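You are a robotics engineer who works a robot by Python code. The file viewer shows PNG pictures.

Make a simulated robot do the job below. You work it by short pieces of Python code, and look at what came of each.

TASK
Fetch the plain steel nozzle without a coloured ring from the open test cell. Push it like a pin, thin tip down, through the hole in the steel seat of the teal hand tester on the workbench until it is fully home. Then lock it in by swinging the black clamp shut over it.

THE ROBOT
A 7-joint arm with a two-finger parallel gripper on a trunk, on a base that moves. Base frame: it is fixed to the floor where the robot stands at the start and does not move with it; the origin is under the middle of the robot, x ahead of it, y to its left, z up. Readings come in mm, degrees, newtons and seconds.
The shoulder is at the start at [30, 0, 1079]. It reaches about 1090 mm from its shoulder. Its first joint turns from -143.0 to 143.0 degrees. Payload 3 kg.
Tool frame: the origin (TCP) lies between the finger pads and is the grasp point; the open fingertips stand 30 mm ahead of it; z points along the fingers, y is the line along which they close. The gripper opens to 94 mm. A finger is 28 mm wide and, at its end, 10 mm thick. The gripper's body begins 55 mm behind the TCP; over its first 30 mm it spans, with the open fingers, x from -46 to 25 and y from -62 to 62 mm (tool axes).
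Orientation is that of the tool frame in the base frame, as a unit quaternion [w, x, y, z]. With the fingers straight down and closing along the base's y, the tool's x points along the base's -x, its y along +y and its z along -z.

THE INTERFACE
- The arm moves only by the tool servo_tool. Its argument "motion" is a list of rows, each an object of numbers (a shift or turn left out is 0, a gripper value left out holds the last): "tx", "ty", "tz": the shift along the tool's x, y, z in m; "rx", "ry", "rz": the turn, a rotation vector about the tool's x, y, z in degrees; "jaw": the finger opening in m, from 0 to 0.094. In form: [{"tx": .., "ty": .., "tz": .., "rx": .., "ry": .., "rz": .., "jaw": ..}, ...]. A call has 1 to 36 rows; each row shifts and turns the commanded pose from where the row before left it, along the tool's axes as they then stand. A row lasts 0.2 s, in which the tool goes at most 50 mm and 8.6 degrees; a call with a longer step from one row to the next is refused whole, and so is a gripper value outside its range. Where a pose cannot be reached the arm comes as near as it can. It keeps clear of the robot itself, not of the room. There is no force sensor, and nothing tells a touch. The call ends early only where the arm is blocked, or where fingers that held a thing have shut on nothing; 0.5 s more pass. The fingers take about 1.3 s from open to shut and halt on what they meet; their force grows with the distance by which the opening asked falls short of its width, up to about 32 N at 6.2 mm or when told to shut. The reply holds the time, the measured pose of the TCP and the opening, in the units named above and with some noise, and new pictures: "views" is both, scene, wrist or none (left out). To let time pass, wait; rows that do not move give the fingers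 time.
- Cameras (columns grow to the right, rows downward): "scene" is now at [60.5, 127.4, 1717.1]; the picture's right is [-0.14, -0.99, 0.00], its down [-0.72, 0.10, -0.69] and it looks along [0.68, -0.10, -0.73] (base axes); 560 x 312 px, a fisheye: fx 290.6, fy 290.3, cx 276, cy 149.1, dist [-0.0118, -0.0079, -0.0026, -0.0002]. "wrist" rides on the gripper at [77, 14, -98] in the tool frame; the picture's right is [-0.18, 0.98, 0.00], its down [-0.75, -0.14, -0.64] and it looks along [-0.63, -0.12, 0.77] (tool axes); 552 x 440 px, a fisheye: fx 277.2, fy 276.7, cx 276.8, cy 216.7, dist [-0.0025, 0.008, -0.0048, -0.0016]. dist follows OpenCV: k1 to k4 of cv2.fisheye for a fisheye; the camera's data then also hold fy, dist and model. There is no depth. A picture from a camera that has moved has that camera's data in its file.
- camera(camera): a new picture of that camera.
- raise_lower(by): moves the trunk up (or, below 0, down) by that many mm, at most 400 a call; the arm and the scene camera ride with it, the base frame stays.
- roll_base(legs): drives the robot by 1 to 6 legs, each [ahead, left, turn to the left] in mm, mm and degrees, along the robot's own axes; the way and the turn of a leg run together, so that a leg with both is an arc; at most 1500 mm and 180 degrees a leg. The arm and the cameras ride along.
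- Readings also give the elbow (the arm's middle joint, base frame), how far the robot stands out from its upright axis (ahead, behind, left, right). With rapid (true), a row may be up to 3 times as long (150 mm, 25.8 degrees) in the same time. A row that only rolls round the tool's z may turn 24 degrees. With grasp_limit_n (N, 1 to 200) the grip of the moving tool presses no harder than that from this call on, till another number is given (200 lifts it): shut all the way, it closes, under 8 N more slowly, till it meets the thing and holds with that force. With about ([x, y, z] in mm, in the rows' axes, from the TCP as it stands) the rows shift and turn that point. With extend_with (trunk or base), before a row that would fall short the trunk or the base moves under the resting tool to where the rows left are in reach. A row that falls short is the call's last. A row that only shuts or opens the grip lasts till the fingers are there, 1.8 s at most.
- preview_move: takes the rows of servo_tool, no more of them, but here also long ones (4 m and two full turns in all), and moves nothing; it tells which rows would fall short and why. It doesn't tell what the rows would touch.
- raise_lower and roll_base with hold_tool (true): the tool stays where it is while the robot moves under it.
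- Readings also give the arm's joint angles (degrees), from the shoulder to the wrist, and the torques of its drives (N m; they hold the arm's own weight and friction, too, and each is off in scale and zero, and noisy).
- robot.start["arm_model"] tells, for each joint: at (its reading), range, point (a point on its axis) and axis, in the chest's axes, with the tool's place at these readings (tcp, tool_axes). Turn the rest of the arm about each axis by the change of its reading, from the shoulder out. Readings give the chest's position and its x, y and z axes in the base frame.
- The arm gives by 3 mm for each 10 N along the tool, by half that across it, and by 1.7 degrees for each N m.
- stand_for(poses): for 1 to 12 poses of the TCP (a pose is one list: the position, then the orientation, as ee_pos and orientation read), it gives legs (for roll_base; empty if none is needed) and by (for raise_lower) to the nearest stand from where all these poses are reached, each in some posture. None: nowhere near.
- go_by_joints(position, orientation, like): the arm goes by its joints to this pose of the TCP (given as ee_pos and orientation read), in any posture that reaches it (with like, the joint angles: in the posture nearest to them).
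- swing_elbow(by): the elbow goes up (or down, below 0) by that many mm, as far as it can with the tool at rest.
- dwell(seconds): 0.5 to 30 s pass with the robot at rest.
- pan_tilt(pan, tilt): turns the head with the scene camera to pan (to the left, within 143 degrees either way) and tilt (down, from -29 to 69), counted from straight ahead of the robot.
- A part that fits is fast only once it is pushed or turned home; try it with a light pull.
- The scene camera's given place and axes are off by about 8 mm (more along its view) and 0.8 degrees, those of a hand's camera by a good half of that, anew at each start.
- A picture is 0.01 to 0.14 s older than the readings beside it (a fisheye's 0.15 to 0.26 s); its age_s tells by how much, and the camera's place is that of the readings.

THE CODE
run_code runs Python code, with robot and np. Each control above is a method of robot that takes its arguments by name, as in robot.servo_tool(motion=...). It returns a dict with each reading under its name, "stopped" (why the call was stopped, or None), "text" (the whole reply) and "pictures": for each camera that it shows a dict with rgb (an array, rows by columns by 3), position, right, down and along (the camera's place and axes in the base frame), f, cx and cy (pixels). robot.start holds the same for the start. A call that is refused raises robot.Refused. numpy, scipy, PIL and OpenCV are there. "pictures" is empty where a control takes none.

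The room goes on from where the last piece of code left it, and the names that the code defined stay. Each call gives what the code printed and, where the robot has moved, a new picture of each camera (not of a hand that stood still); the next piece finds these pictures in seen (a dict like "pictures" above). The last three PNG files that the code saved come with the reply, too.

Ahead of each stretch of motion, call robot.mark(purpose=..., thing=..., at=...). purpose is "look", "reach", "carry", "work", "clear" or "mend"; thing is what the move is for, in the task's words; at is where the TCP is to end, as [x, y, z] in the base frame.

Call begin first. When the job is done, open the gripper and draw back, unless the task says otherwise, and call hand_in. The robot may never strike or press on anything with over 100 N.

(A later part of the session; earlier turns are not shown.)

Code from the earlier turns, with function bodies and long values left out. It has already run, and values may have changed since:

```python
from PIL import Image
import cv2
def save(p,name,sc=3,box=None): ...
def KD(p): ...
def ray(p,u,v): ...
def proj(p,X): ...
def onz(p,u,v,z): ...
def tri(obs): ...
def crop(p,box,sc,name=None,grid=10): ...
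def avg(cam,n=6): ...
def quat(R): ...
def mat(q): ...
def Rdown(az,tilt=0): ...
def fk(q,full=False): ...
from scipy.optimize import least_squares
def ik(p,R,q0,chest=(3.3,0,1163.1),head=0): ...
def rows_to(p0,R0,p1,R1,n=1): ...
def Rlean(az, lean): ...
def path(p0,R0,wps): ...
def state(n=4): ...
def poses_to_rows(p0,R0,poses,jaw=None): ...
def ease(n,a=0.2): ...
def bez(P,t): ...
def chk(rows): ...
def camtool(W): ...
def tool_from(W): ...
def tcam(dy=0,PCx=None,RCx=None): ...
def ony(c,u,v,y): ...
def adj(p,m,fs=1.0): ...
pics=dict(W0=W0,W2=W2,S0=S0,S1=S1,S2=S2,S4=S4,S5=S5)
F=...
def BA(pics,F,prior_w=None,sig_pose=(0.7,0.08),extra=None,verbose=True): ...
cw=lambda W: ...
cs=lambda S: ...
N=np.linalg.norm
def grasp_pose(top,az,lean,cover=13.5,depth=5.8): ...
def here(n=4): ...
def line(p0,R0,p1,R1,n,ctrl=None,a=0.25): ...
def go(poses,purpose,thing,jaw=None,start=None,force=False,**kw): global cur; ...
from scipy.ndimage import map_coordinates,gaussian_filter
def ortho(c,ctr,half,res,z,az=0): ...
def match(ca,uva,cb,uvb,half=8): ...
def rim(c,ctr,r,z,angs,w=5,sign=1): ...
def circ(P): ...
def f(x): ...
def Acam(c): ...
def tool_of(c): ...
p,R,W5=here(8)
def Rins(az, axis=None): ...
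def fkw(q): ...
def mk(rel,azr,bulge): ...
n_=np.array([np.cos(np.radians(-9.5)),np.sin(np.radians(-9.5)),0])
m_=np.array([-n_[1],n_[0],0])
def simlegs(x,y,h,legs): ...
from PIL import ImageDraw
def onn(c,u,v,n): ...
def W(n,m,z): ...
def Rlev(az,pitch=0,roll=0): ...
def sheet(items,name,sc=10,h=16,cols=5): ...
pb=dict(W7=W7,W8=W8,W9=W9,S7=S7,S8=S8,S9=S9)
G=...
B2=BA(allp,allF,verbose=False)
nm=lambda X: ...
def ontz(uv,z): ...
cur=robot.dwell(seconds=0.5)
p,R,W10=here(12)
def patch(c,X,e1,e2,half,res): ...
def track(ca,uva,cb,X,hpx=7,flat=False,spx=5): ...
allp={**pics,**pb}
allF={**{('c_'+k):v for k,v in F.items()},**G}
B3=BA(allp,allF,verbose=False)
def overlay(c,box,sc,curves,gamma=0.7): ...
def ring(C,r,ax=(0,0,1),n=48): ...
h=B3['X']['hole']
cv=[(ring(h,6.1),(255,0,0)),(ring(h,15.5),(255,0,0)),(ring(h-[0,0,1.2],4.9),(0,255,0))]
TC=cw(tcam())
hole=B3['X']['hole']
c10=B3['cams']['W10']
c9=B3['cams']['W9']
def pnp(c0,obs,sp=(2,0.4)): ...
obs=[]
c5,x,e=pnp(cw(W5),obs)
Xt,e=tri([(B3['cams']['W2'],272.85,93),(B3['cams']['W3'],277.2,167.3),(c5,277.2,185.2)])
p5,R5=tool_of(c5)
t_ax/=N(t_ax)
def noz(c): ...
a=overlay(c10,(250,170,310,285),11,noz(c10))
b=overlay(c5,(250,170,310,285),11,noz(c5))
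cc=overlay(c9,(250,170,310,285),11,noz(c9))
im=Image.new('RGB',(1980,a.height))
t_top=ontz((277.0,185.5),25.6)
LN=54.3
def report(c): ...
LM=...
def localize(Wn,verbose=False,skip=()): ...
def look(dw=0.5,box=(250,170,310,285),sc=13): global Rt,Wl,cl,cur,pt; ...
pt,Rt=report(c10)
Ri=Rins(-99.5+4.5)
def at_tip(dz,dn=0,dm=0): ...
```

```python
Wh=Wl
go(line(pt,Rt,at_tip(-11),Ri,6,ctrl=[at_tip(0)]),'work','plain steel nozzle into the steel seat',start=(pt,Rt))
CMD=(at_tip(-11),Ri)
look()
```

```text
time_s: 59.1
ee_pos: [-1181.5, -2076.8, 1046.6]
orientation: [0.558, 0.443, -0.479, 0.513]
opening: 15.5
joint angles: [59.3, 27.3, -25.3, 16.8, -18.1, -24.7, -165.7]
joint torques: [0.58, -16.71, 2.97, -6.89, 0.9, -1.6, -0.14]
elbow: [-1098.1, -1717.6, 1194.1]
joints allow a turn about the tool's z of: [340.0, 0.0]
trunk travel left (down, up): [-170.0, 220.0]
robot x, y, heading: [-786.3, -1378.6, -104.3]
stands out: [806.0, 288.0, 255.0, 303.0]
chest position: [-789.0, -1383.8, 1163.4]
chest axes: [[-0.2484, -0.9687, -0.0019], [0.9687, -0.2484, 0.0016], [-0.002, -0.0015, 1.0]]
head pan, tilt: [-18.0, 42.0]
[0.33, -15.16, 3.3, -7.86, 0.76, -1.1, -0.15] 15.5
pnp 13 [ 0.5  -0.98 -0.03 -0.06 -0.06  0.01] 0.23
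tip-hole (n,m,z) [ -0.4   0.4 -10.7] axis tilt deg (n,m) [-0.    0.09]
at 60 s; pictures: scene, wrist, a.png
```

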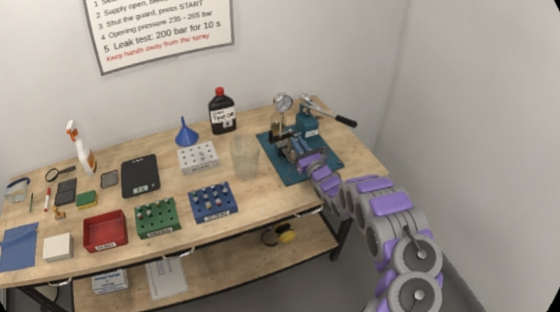

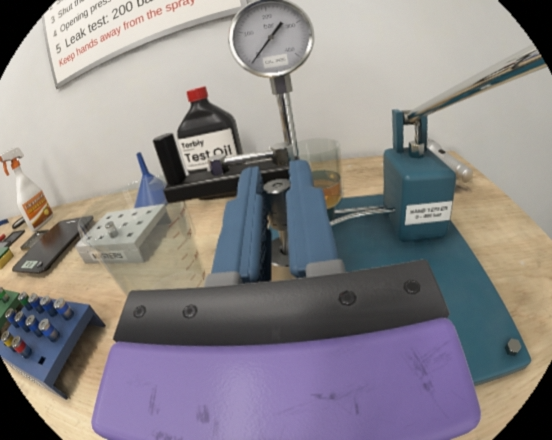

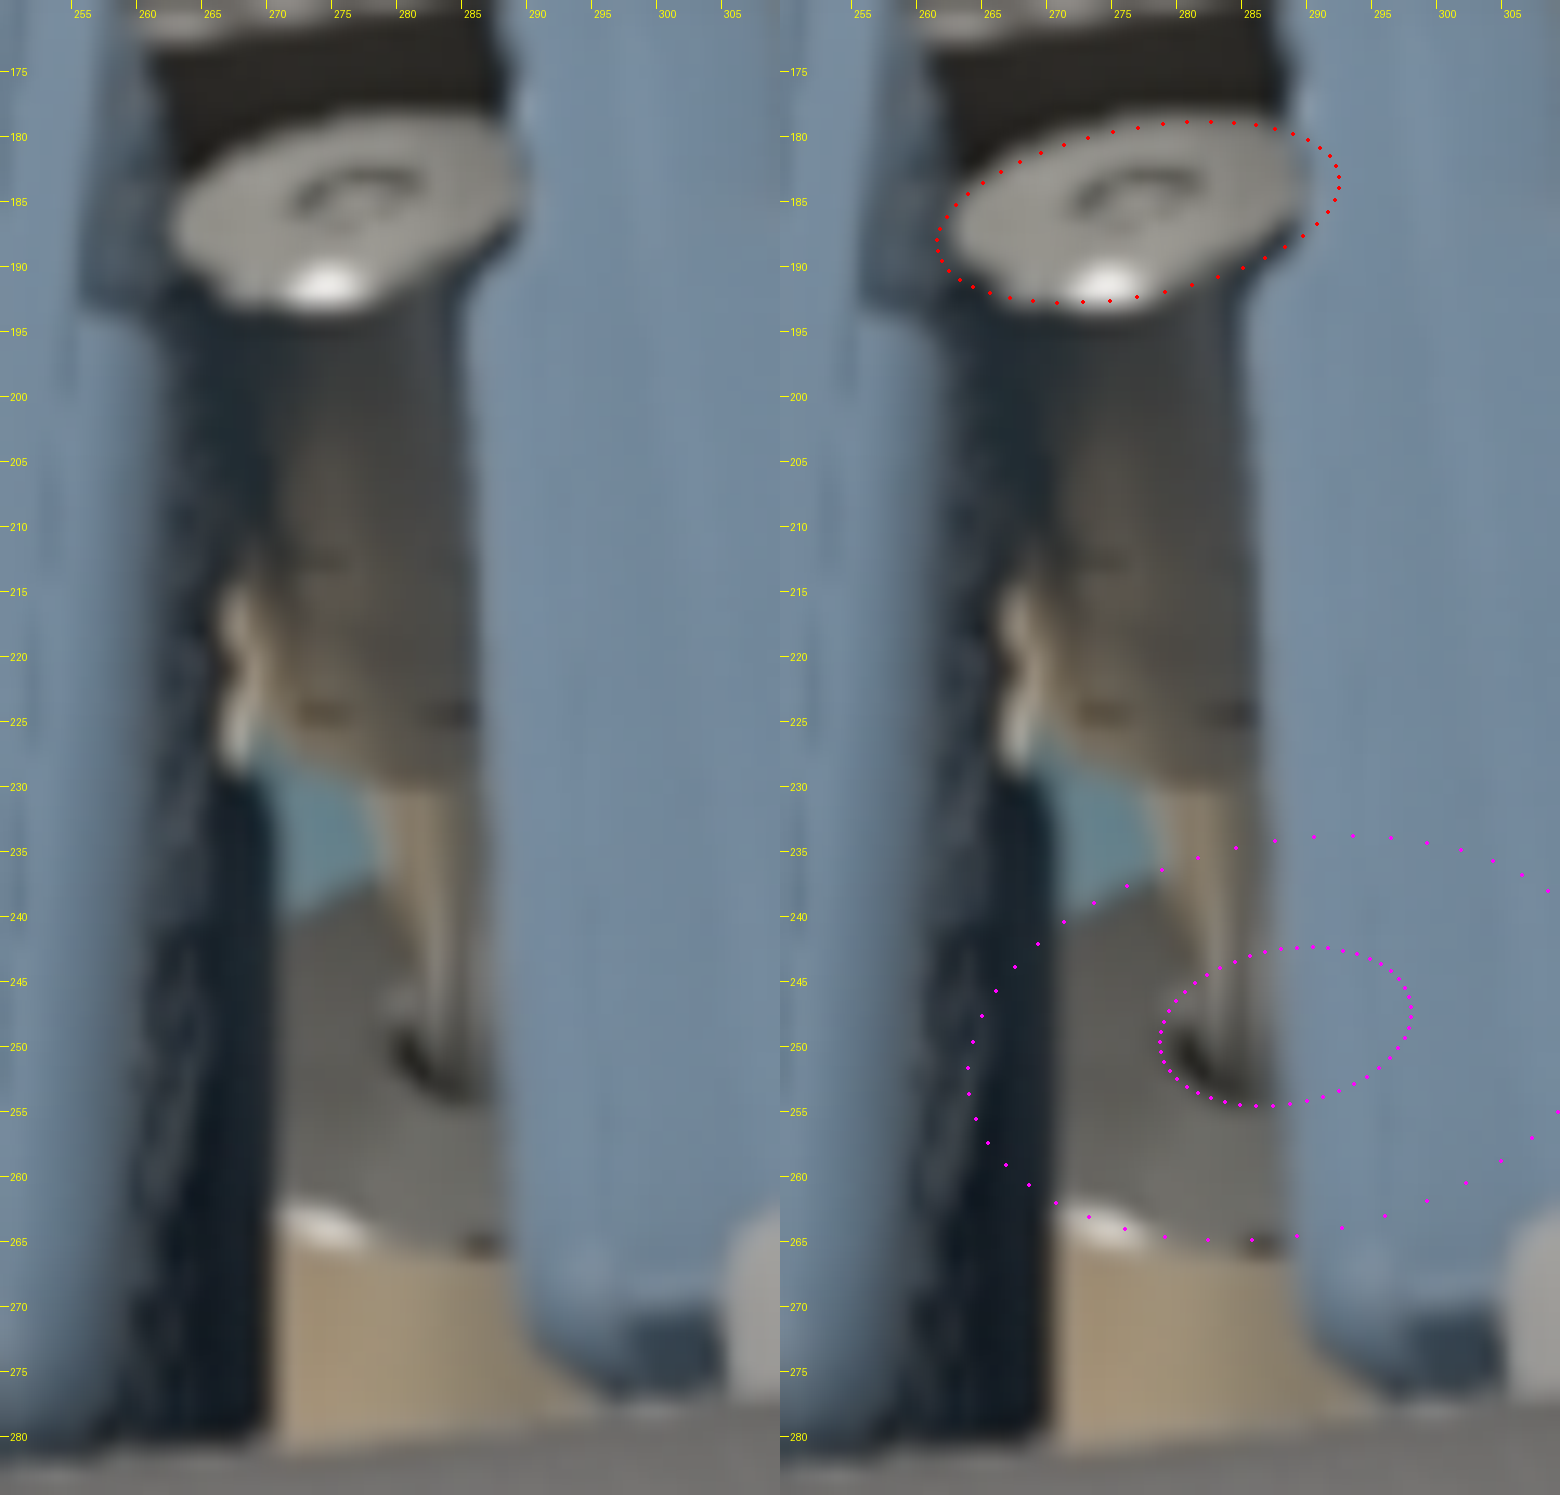

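```python
tgt=at_tip(-31,-0.2,0.6)
go(line(CMD[0],CMD[1],tgt,Ri,8),'work','plain steel nozzle into the steel seat',start=CMD)
CMD=(tgt,Ri)
look()
```

```text
time_s: 61.3
ee_pos: [-1178.0, -2076.6, 1028.4]
orientation: [0.56, 0.44, -0.477, 0.515]
opening: 15.5
joint angles: [59.4, 28.7, -24.3, 16.1, -20.5, -24.6, -167.8]
joint torques: [0.0, -6.93, 0.54, 4.21, 0.2, 4.4, -0.18]
elbow: [-1107.4, -1716.6, 1173.2]
joints allow a turn about the tool's z of: [340.0, 0.0]
trunk travel left (down, up): [-170.0, 220.0]
robot x, y, heading: [-786.3, -1378.8, -104.3]
stands out: [805.0, 288.0, 255.0, 302.0]
chest position: [-789.0, -1383.6, 1163.6]
chest axes: [[-0.2483, -0.9687, -0.0015], [0.9687, -0.2483, 0.0016], [-0.002, -0.001, 1.0]]
head pan, tilt: [-18.0, 42.0]
[-0.09, -5.14, 0.96, 4.33, 0.12, 4.67, -0.13] 15.5
pnp 11 [ 0.26  0.11  0.17 -0.    0.11 -0.03] 0.3
tip-hole (n,m,z) [ -0.2   0.6 -28.7] axis tilt deg (n,m) [-0.02 -0.56]
at 62 s; pictures: scene, wrist, a.png
```

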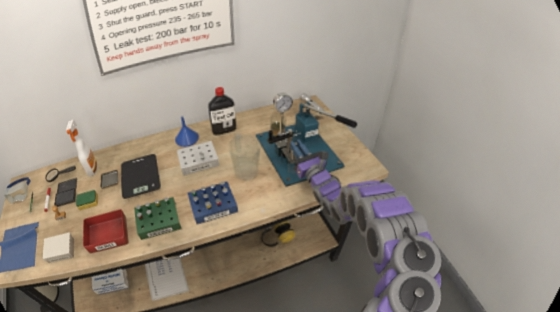

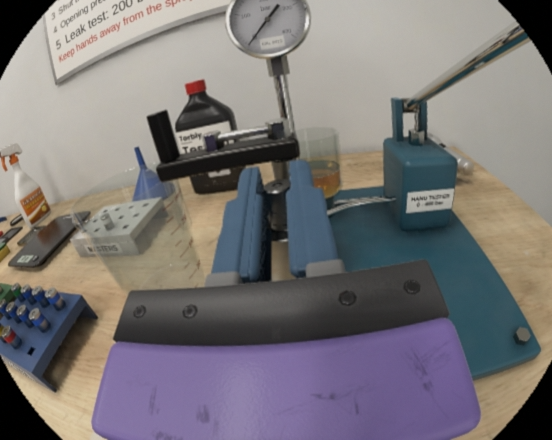

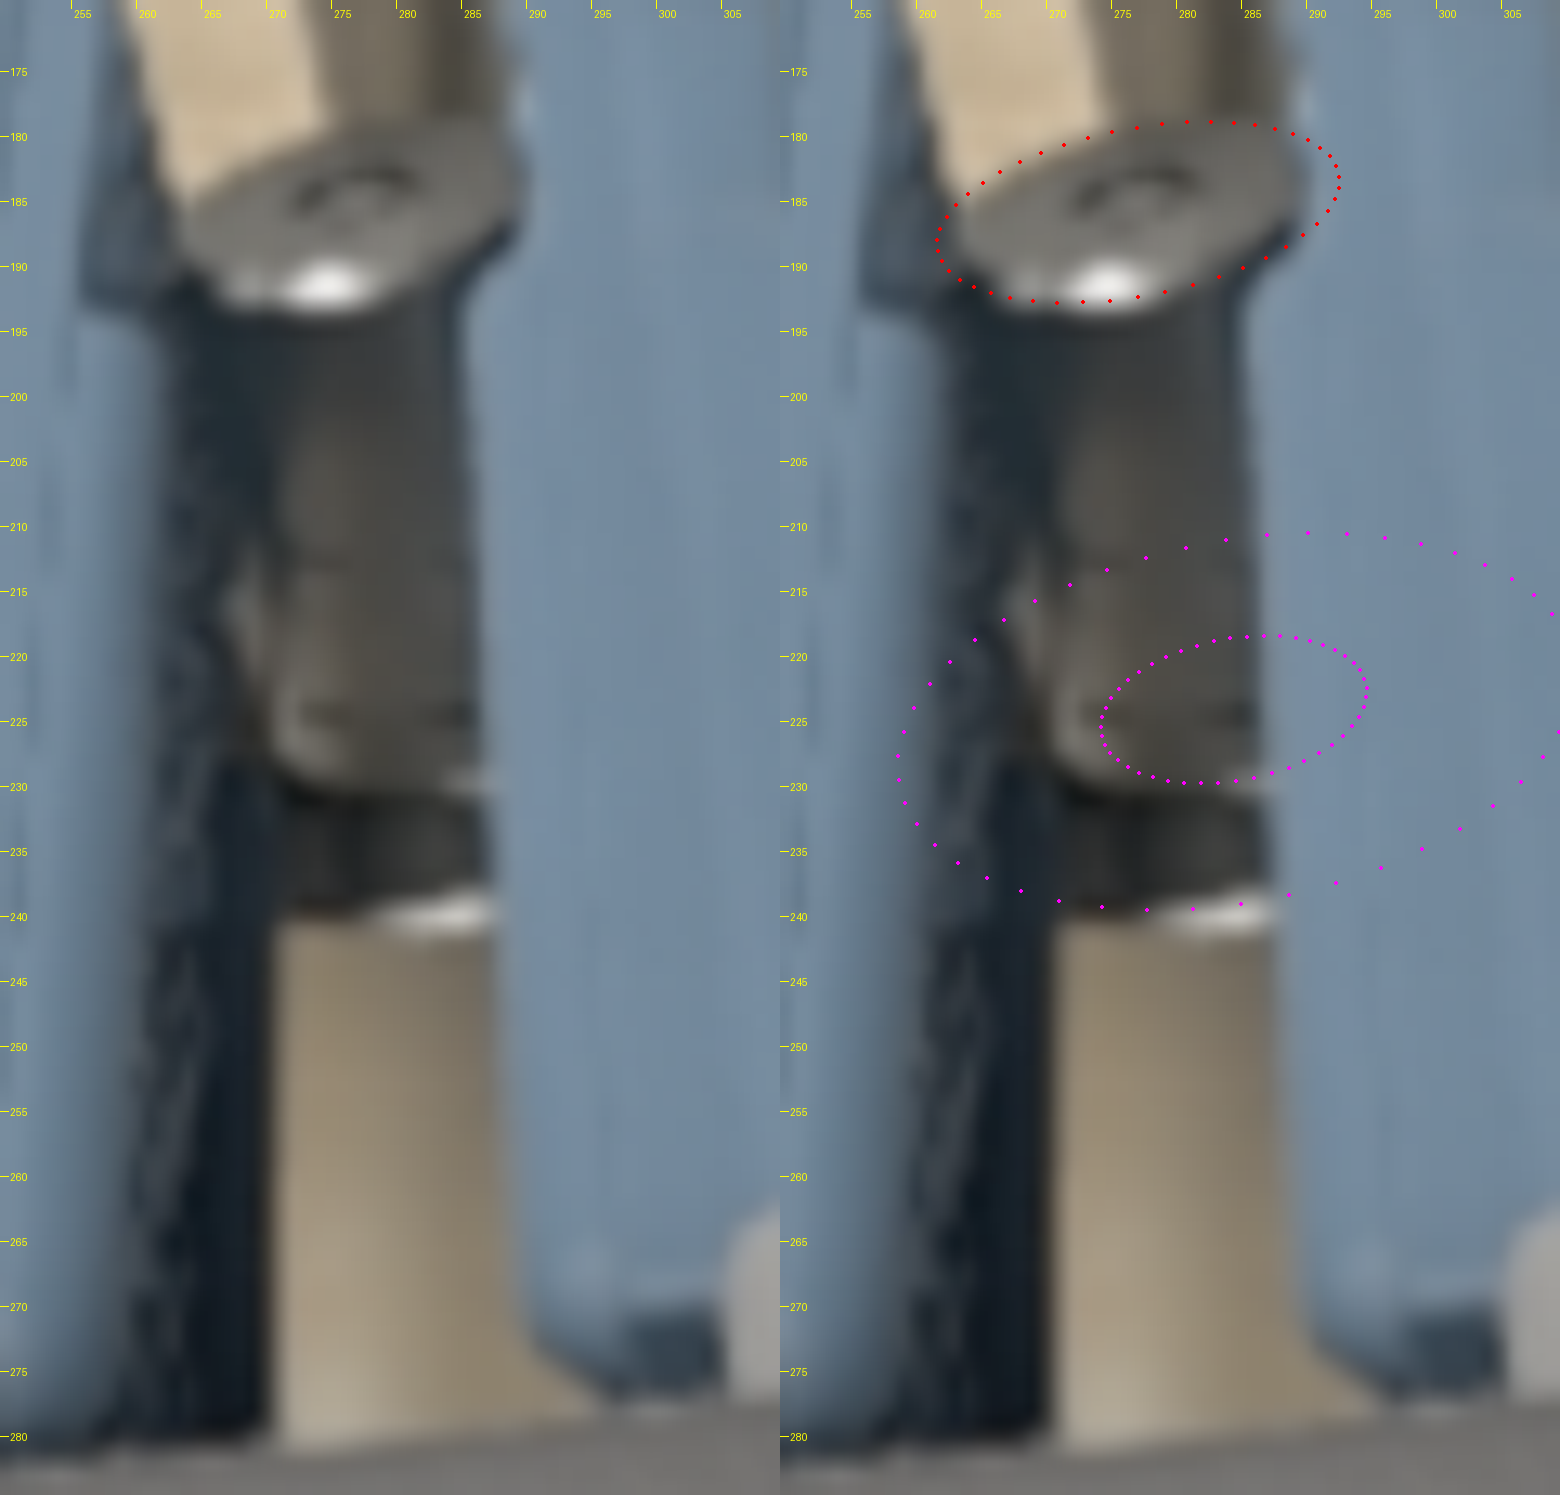

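```python
Wpress1=Wl;cpress1=cl
tgt=at_tip(-34,-0.2,1.2)
go(line(CMD[0],CMD[1],tgt,Ri,3),'work','plain steel nozzle fully home',start=CMD)
CMD=(tgt,Ri)
look()
```

```text
time_s: 62.6
ee_pos: [-1178.0, -2076.4, 1028.0]
orientation: [0.563, 0.437, -0.474, 0.518]
opening: 15.5
joint angles: [59.4, 29.1, -24.0, 15.8, -21.4, -24.6, -168.1]
joint torques: [1.6, 6.54, 2.85, 23.97, 0.17, 12.95, -0.19]
elbow: [-1110.2, -1713.3, 1168.2]
joints allow a turn about the tool's z of: [340.0, 0.0]
trunk travel left (down, up): [-170.0, 220.0]
robot x, y, heading: [-786.3, -1378.8, -104.3]
stands out: [805.0, 289.0, 255.0, 303.0]
chest position: [-787.3, -1381.8, 1161.4]
chest axes: [[-0.2483, -0.9687, -0.0002], [0.9687, -0.2483, 0.0007], [-0.0008, 0.0, 1.0]]
head pan, tilt: [-18.0, 42.0]
[1.44, 8.43, 2.85, 22.16, -0.02, 12.69, -0.22] 15.5
pnp 11 [ 0.05 -1.05 -0.88  0.    0.02  0.09] 0.32
tip-hole (n,m,z) [ -0.2   0.3 -28.8] axis tilt deg (n,m) [ 0.04 -1.16]
at 63 s; pictures: scene, wrist, a.png
```

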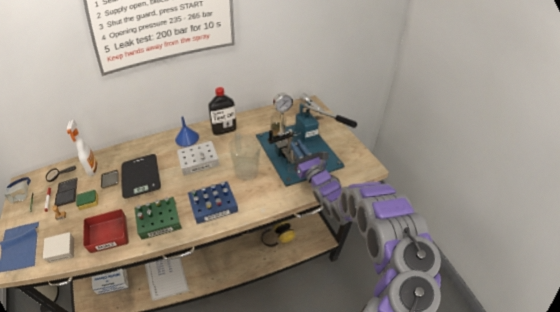

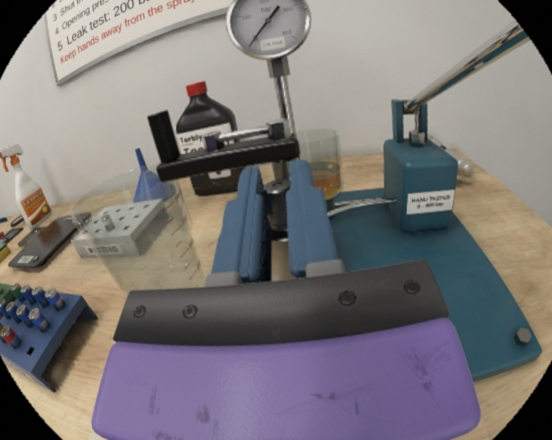

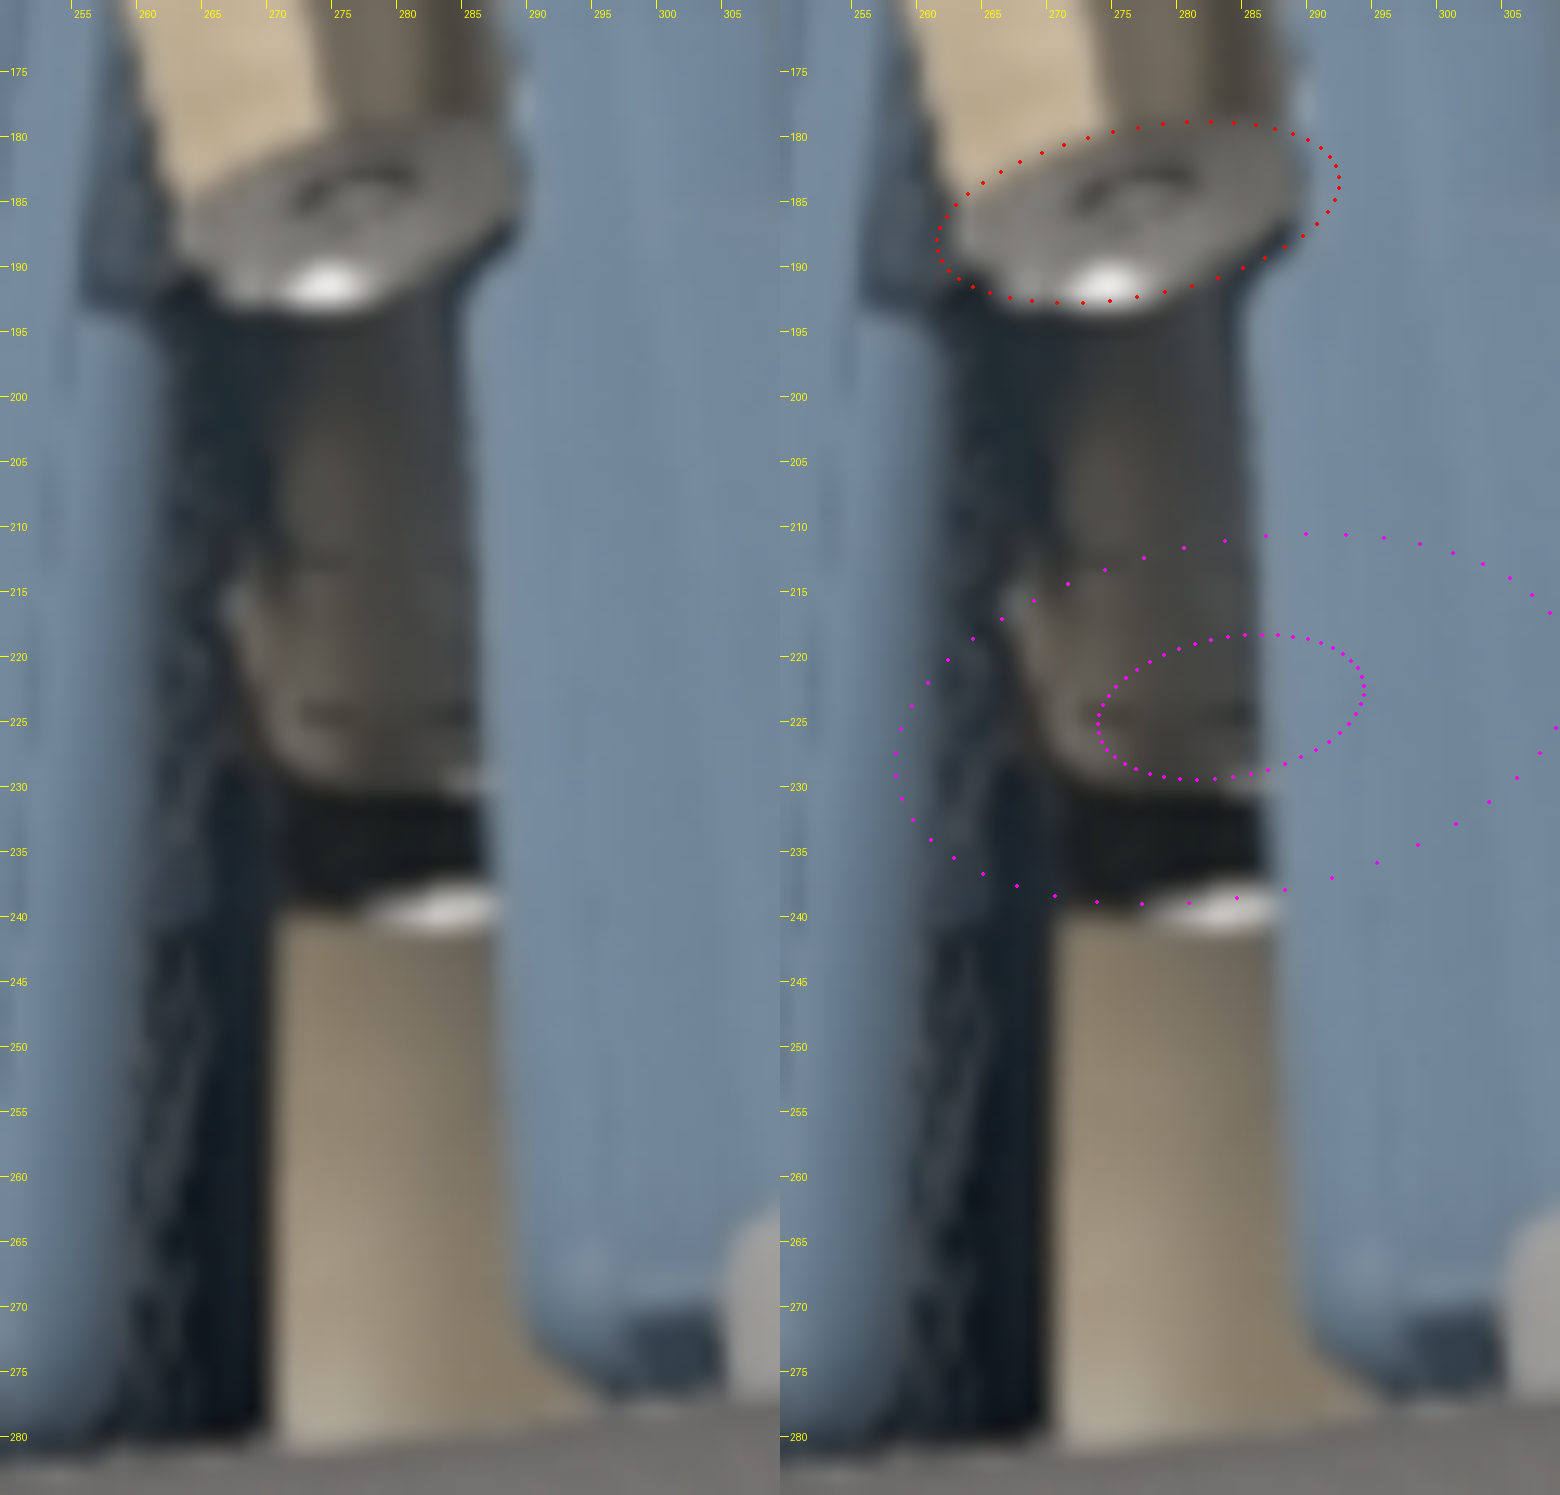

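```python
Wpress2=Wl;cpress2=cl
tgt=at_tip(-27.6,-0.2,0.6)
go(line(CMD[0],CMD[1],tgt,Ri,3),'work','light pull on the seated nozzle',start=CMD)
CMD=(tgt,Ri)
look()
```

```text
time_s: 63.9
ee_pos: [-1178.1, -2076.7, 1028.5]
orientation: [0.559, 0.44, -0.478, 0.515]
opening: 15.5
joint angles: [59.2, 28.6, -24.2, 16.2, -20.6, -24.6, -167.5]
joint torques: [0.07, -9.2, 2.39, -5.35, 0.61, 1.22, -0.15]
elbow: [-1104.5, -1716.5, 1174.6]
joints allow a turn about the tool's z of: [340.0, 0.0]
trunk travel left (down, up): [-170.0, 220.0]
robot x, y, heading: [-786.4, -1378.6, -104.3]
stands out: [805.0, 289.0, 255.0, 303.0]
chest position: [-786.9, -1382.8, 1164.4]
chest axes: [[-0.2484, -0.9687, -0.0015], [0.9687, -0.2484, 0.0011], [-0.0015, -0.0012, 1.0]]
head pan, tilt: [-18.0, 42.0]
[-0.24, -13.44, 1.34, -5.17, 0.6, 0.09, -0.15] 15.5
pnp 11 [ 0.89 -1.15 -0.3  -0.05 -0.03  0.05] 0.31
tip-hole (n,m,z) [ -0.2   0.9 -28.7] axis tilt deg (n,m) [ 0.05 -0.17]
at 64 s; pictures: scene, wrist, a.png
```

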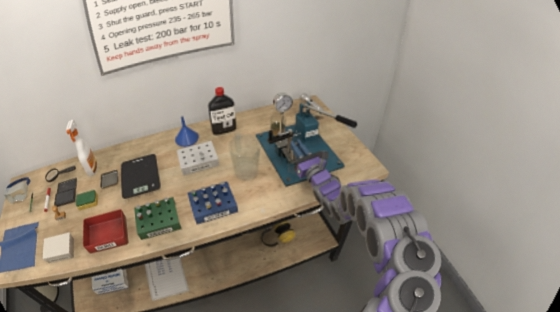

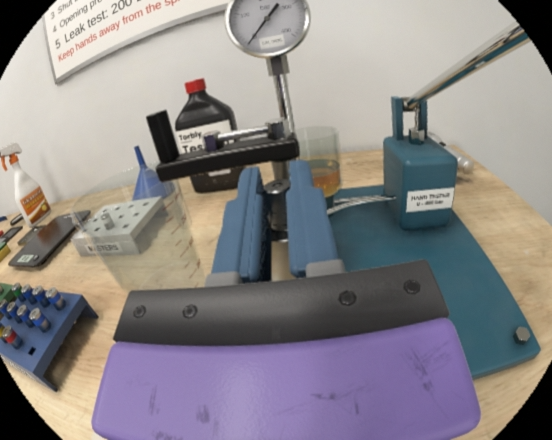

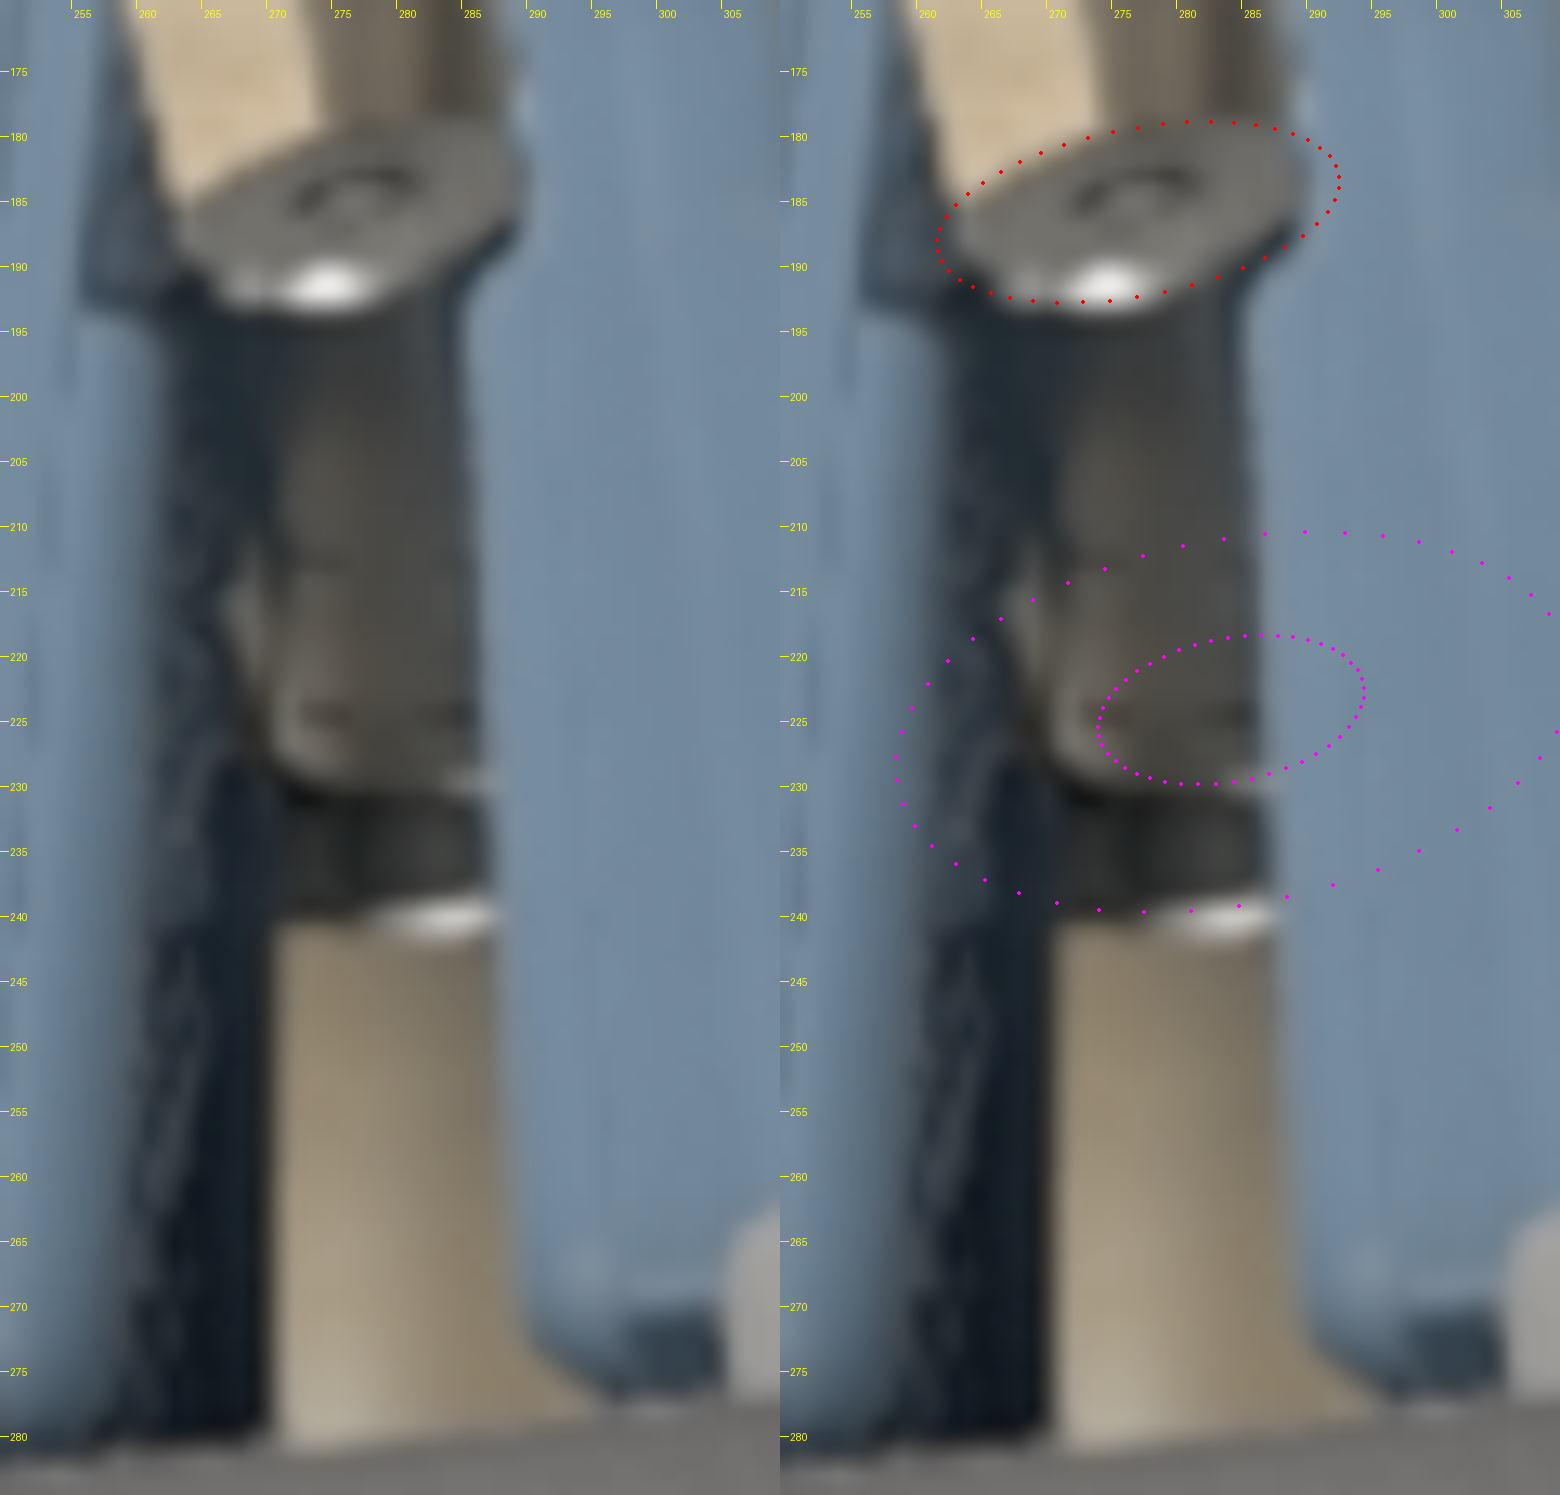

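```python
tgt=at_tip(-26.2,-0.2,0.6)
go(line(CMD[0],CMD[1],tgt,Ri,2),'work','light pull on the seated nozzle',start=CMD)
CMD=(tgt,Ri)
look()
```

```text
time_s: 65.2
ee_pos: [-1180.8, -2077.1, 1030.1]
orientation: [0.558, 0.442, -0.48, 0.513]
opening: 15.5
joint angles: [59.1, 28.3, -24.4, 16.4, -20.1, -24.6, -167.3]
joint torques: [-0.72, -17.33, 1.6, -10.82, 0.72, -2.5, -0.15]
elbow: [-1102.4, -1716.5, 1180.5]
joints allow a turn about the tool's z of: [340.0, 0.0]
trunk travel left (down, up): [-170.0, 220.0]
robot x, y, heading: [-786.3, -1378.8, -104.3]
stands out: [805.0, 288.0, 255.0, 303.0]
chest position: [-788.9, -1383.2, 1161.8]
chest axes: [[-0.2484, -0.9687, -0.0023], [0.9687, -0.2484, 0.0017], [-0.0022, -0.0018, 1.0]]
head pan, tilt: [-18.0, 42.0]
[-0.44, -17.31, 1.16, -10.43, 0.62, -2.46, -0.13] 15.5
pnp 11 [ 0.13 -0.01 -0.46 -0.01 -0.    0.  ] 0.31
tip-hole (n,m,z) [ -0.3   0.9 -27.4] axis tilt deg (n,m) [-0.03  0.09]
at 66 s; pictures: scene, wrist, a.png
```

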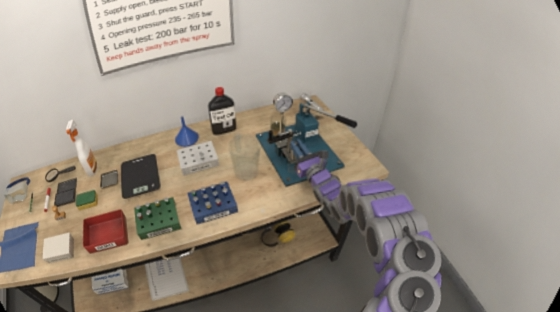

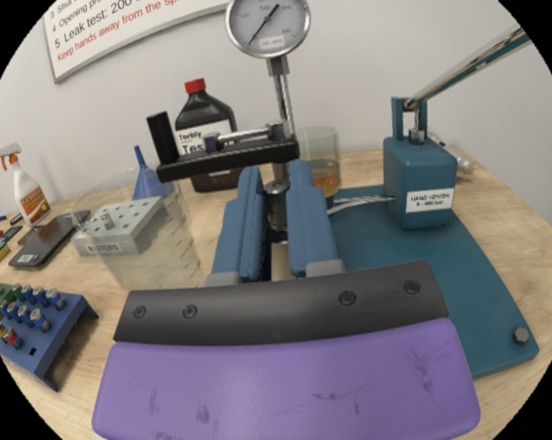

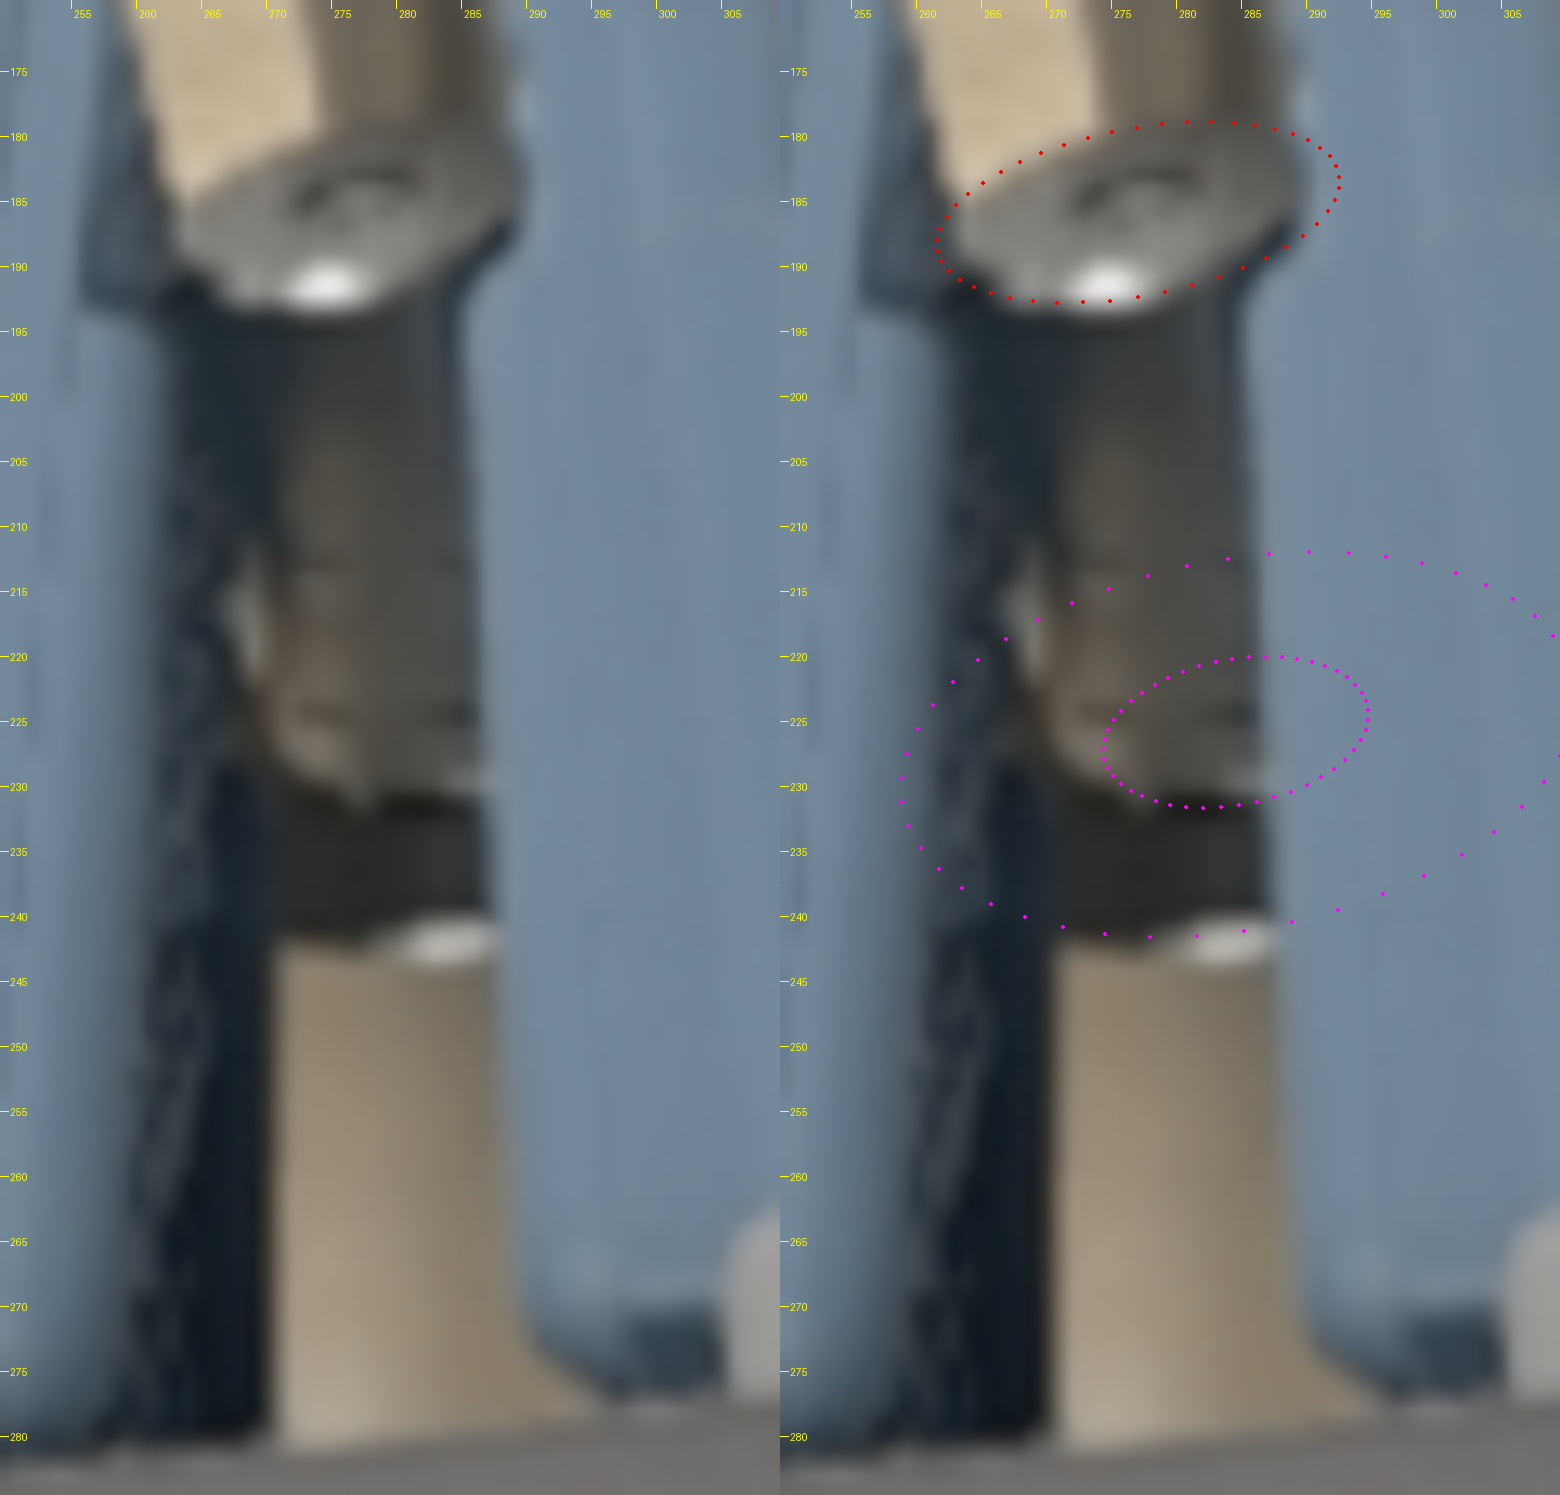

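```python
def step(dz,n,purpose,thing,dn=-0.3,dm=1.0,dw=0.5):
    global CMD
    tgt=at_tip(dz,dn,dm);rows=poses_to_rows(CMD[0],CMD[1],line(CMD[0],CMD[1],tgt,Ri,n))
    robot.mark(purpose=purpose,thing=thing,at=[round(float(x),1) for x in tgt])
    r=robot.servo_tool(motion=rows);CMD=(tgt,Ri);print('cmd',dz,r['stopped'],r['joint angles'],r['joint torques']);look(dw)
step(-21,3,'mend','plain steel nozzle')
step(3,6,'mend','plain steel nozzle')
```

```text
cmd -21 None [58.8, 27.9, -24.6, 16.7, -19.0, -24.8, -167.0] [-0.93, -15.14, 0.54, -8.92, 0.2, -2.58, -0.07]
[-1.1, -15.57, 0.02, -8.51, 0.27, -2.41, -0.09] 15.5
pnp 12 [ 0.4  -0.53 -0.51 -0.1   0.09  0.01] 0.36
tip-hole (n,m,z) [ -0.    0.7 -22. ] axis tilt deg (n,m) [-0.08  0.04]
cmd 3 None [58.0, 26.3, -25.1, 17.6, -16.6, -25.3, -164.4] [0.81, -15.13, 3.11, -4.9, 0.6, -1.35, -0.15]
[0.78, -14.61, 2.67, -5.08, 0.52, -1.37, -0.09] 15.5
pnp 14 [-0.01 -0.39 -0.38 -0.02  0.05 -0.  ] 0.13
tip-hole (n,m,z) [-0.5  0.7  1.9] axis tilt deg (n,m) [-0.06 -0.14]
at 69 s; pictures: scene, wrist, a.png
```

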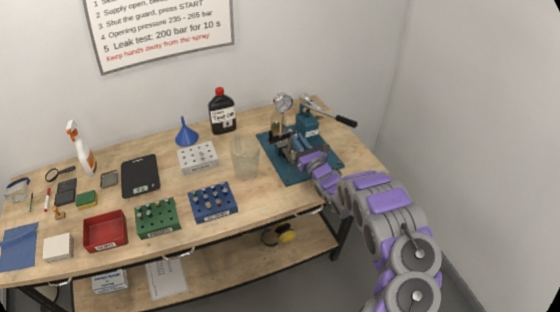

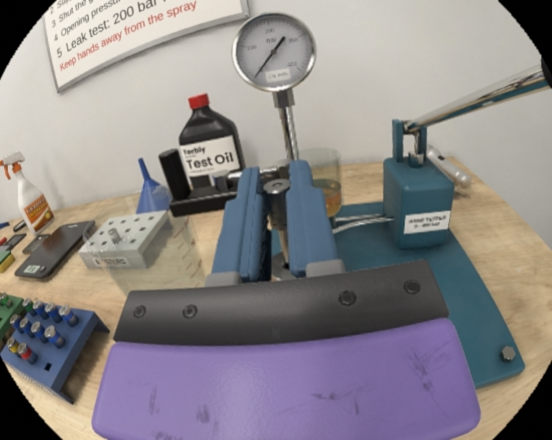

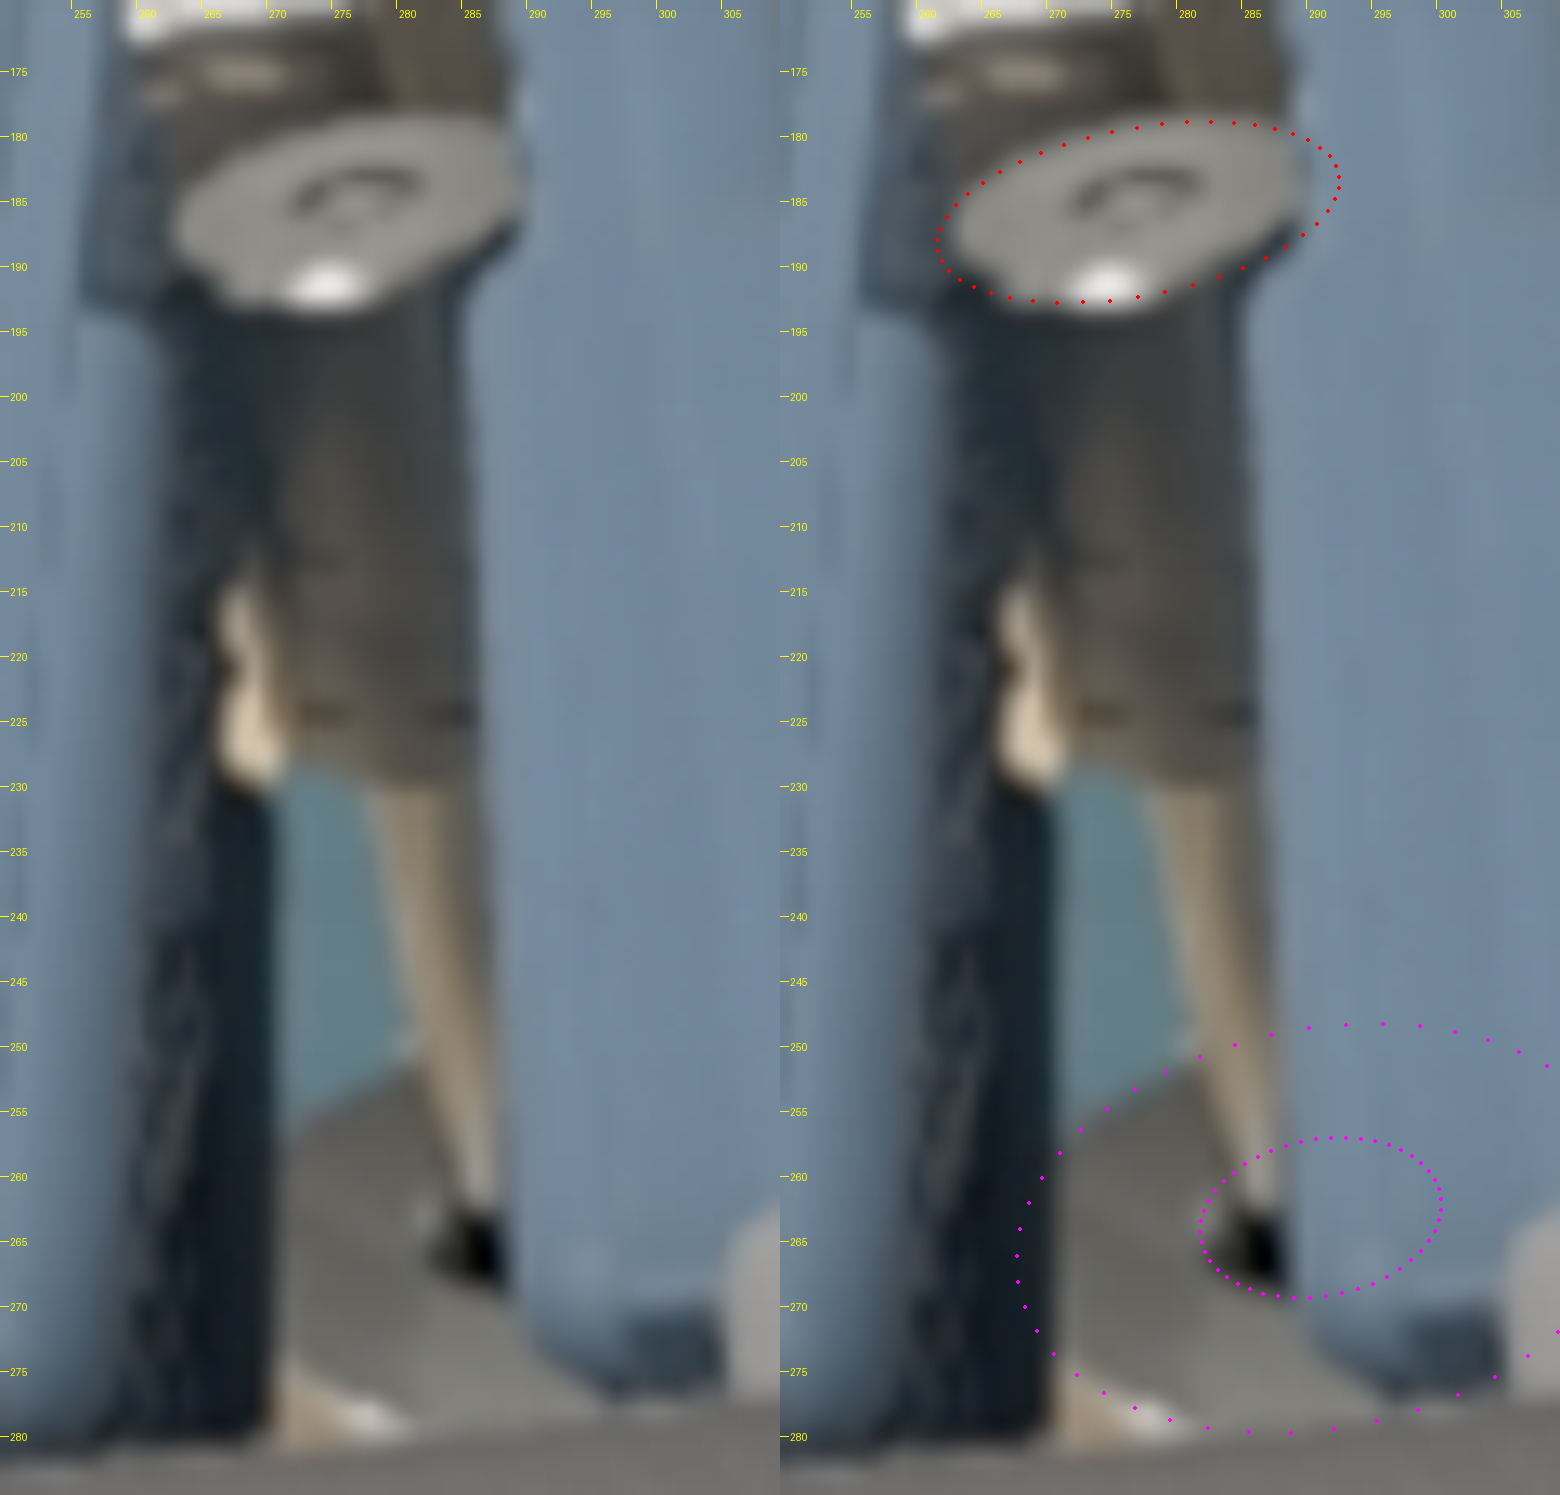

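```python
step(-25.5,8,'work','plain steel nozzle into the steel seat',dn=0.2,dm=1.0)
step(-35.5,6,'work','plain steel nozzle fully home',dn=0.2,dm=1.0)
```

```text
cmd -25.5 None [60.3, 28.1, -25.4, 16.4, -18.9, -24.6, -167.2] [0.35, -14.23, 1.91, -3.43, 0.34, -1.62, -0.15]
[0.51, -14.29, 1.79, -5.33, 0.37, -1.33, -0.06] 15.5
pnp 12 [-0.3   0.27  0.91 -0.02 -0.   -0.02] 0.3
tip-hole (n,m,z) [  0.7   1.4 -24.6] axis tilt deg (n,m) [-0.04 -0.12]
cmd -35.5 None [60.2, 29.1, -24.7, 15.8, -20.4, -24.6, -168.5] [-1.78, 12.11, -2.79, 28.46, -1.24, 13.23, -0.18]
[-1.52, 14.14, -2.73, 27.41, -1.3, 13.45, -0.13] 15.5
pnp 11 [-0.06 -0.51  0.03 -0.03 -0.01  0.02] 0.31
tip-hole (n,m,z) [  0.4   0.6 -28.8] axis tilt deg (n,m) [-0.03 -1.27]
at 74 s; pictures: scene, wrist, a.png
```

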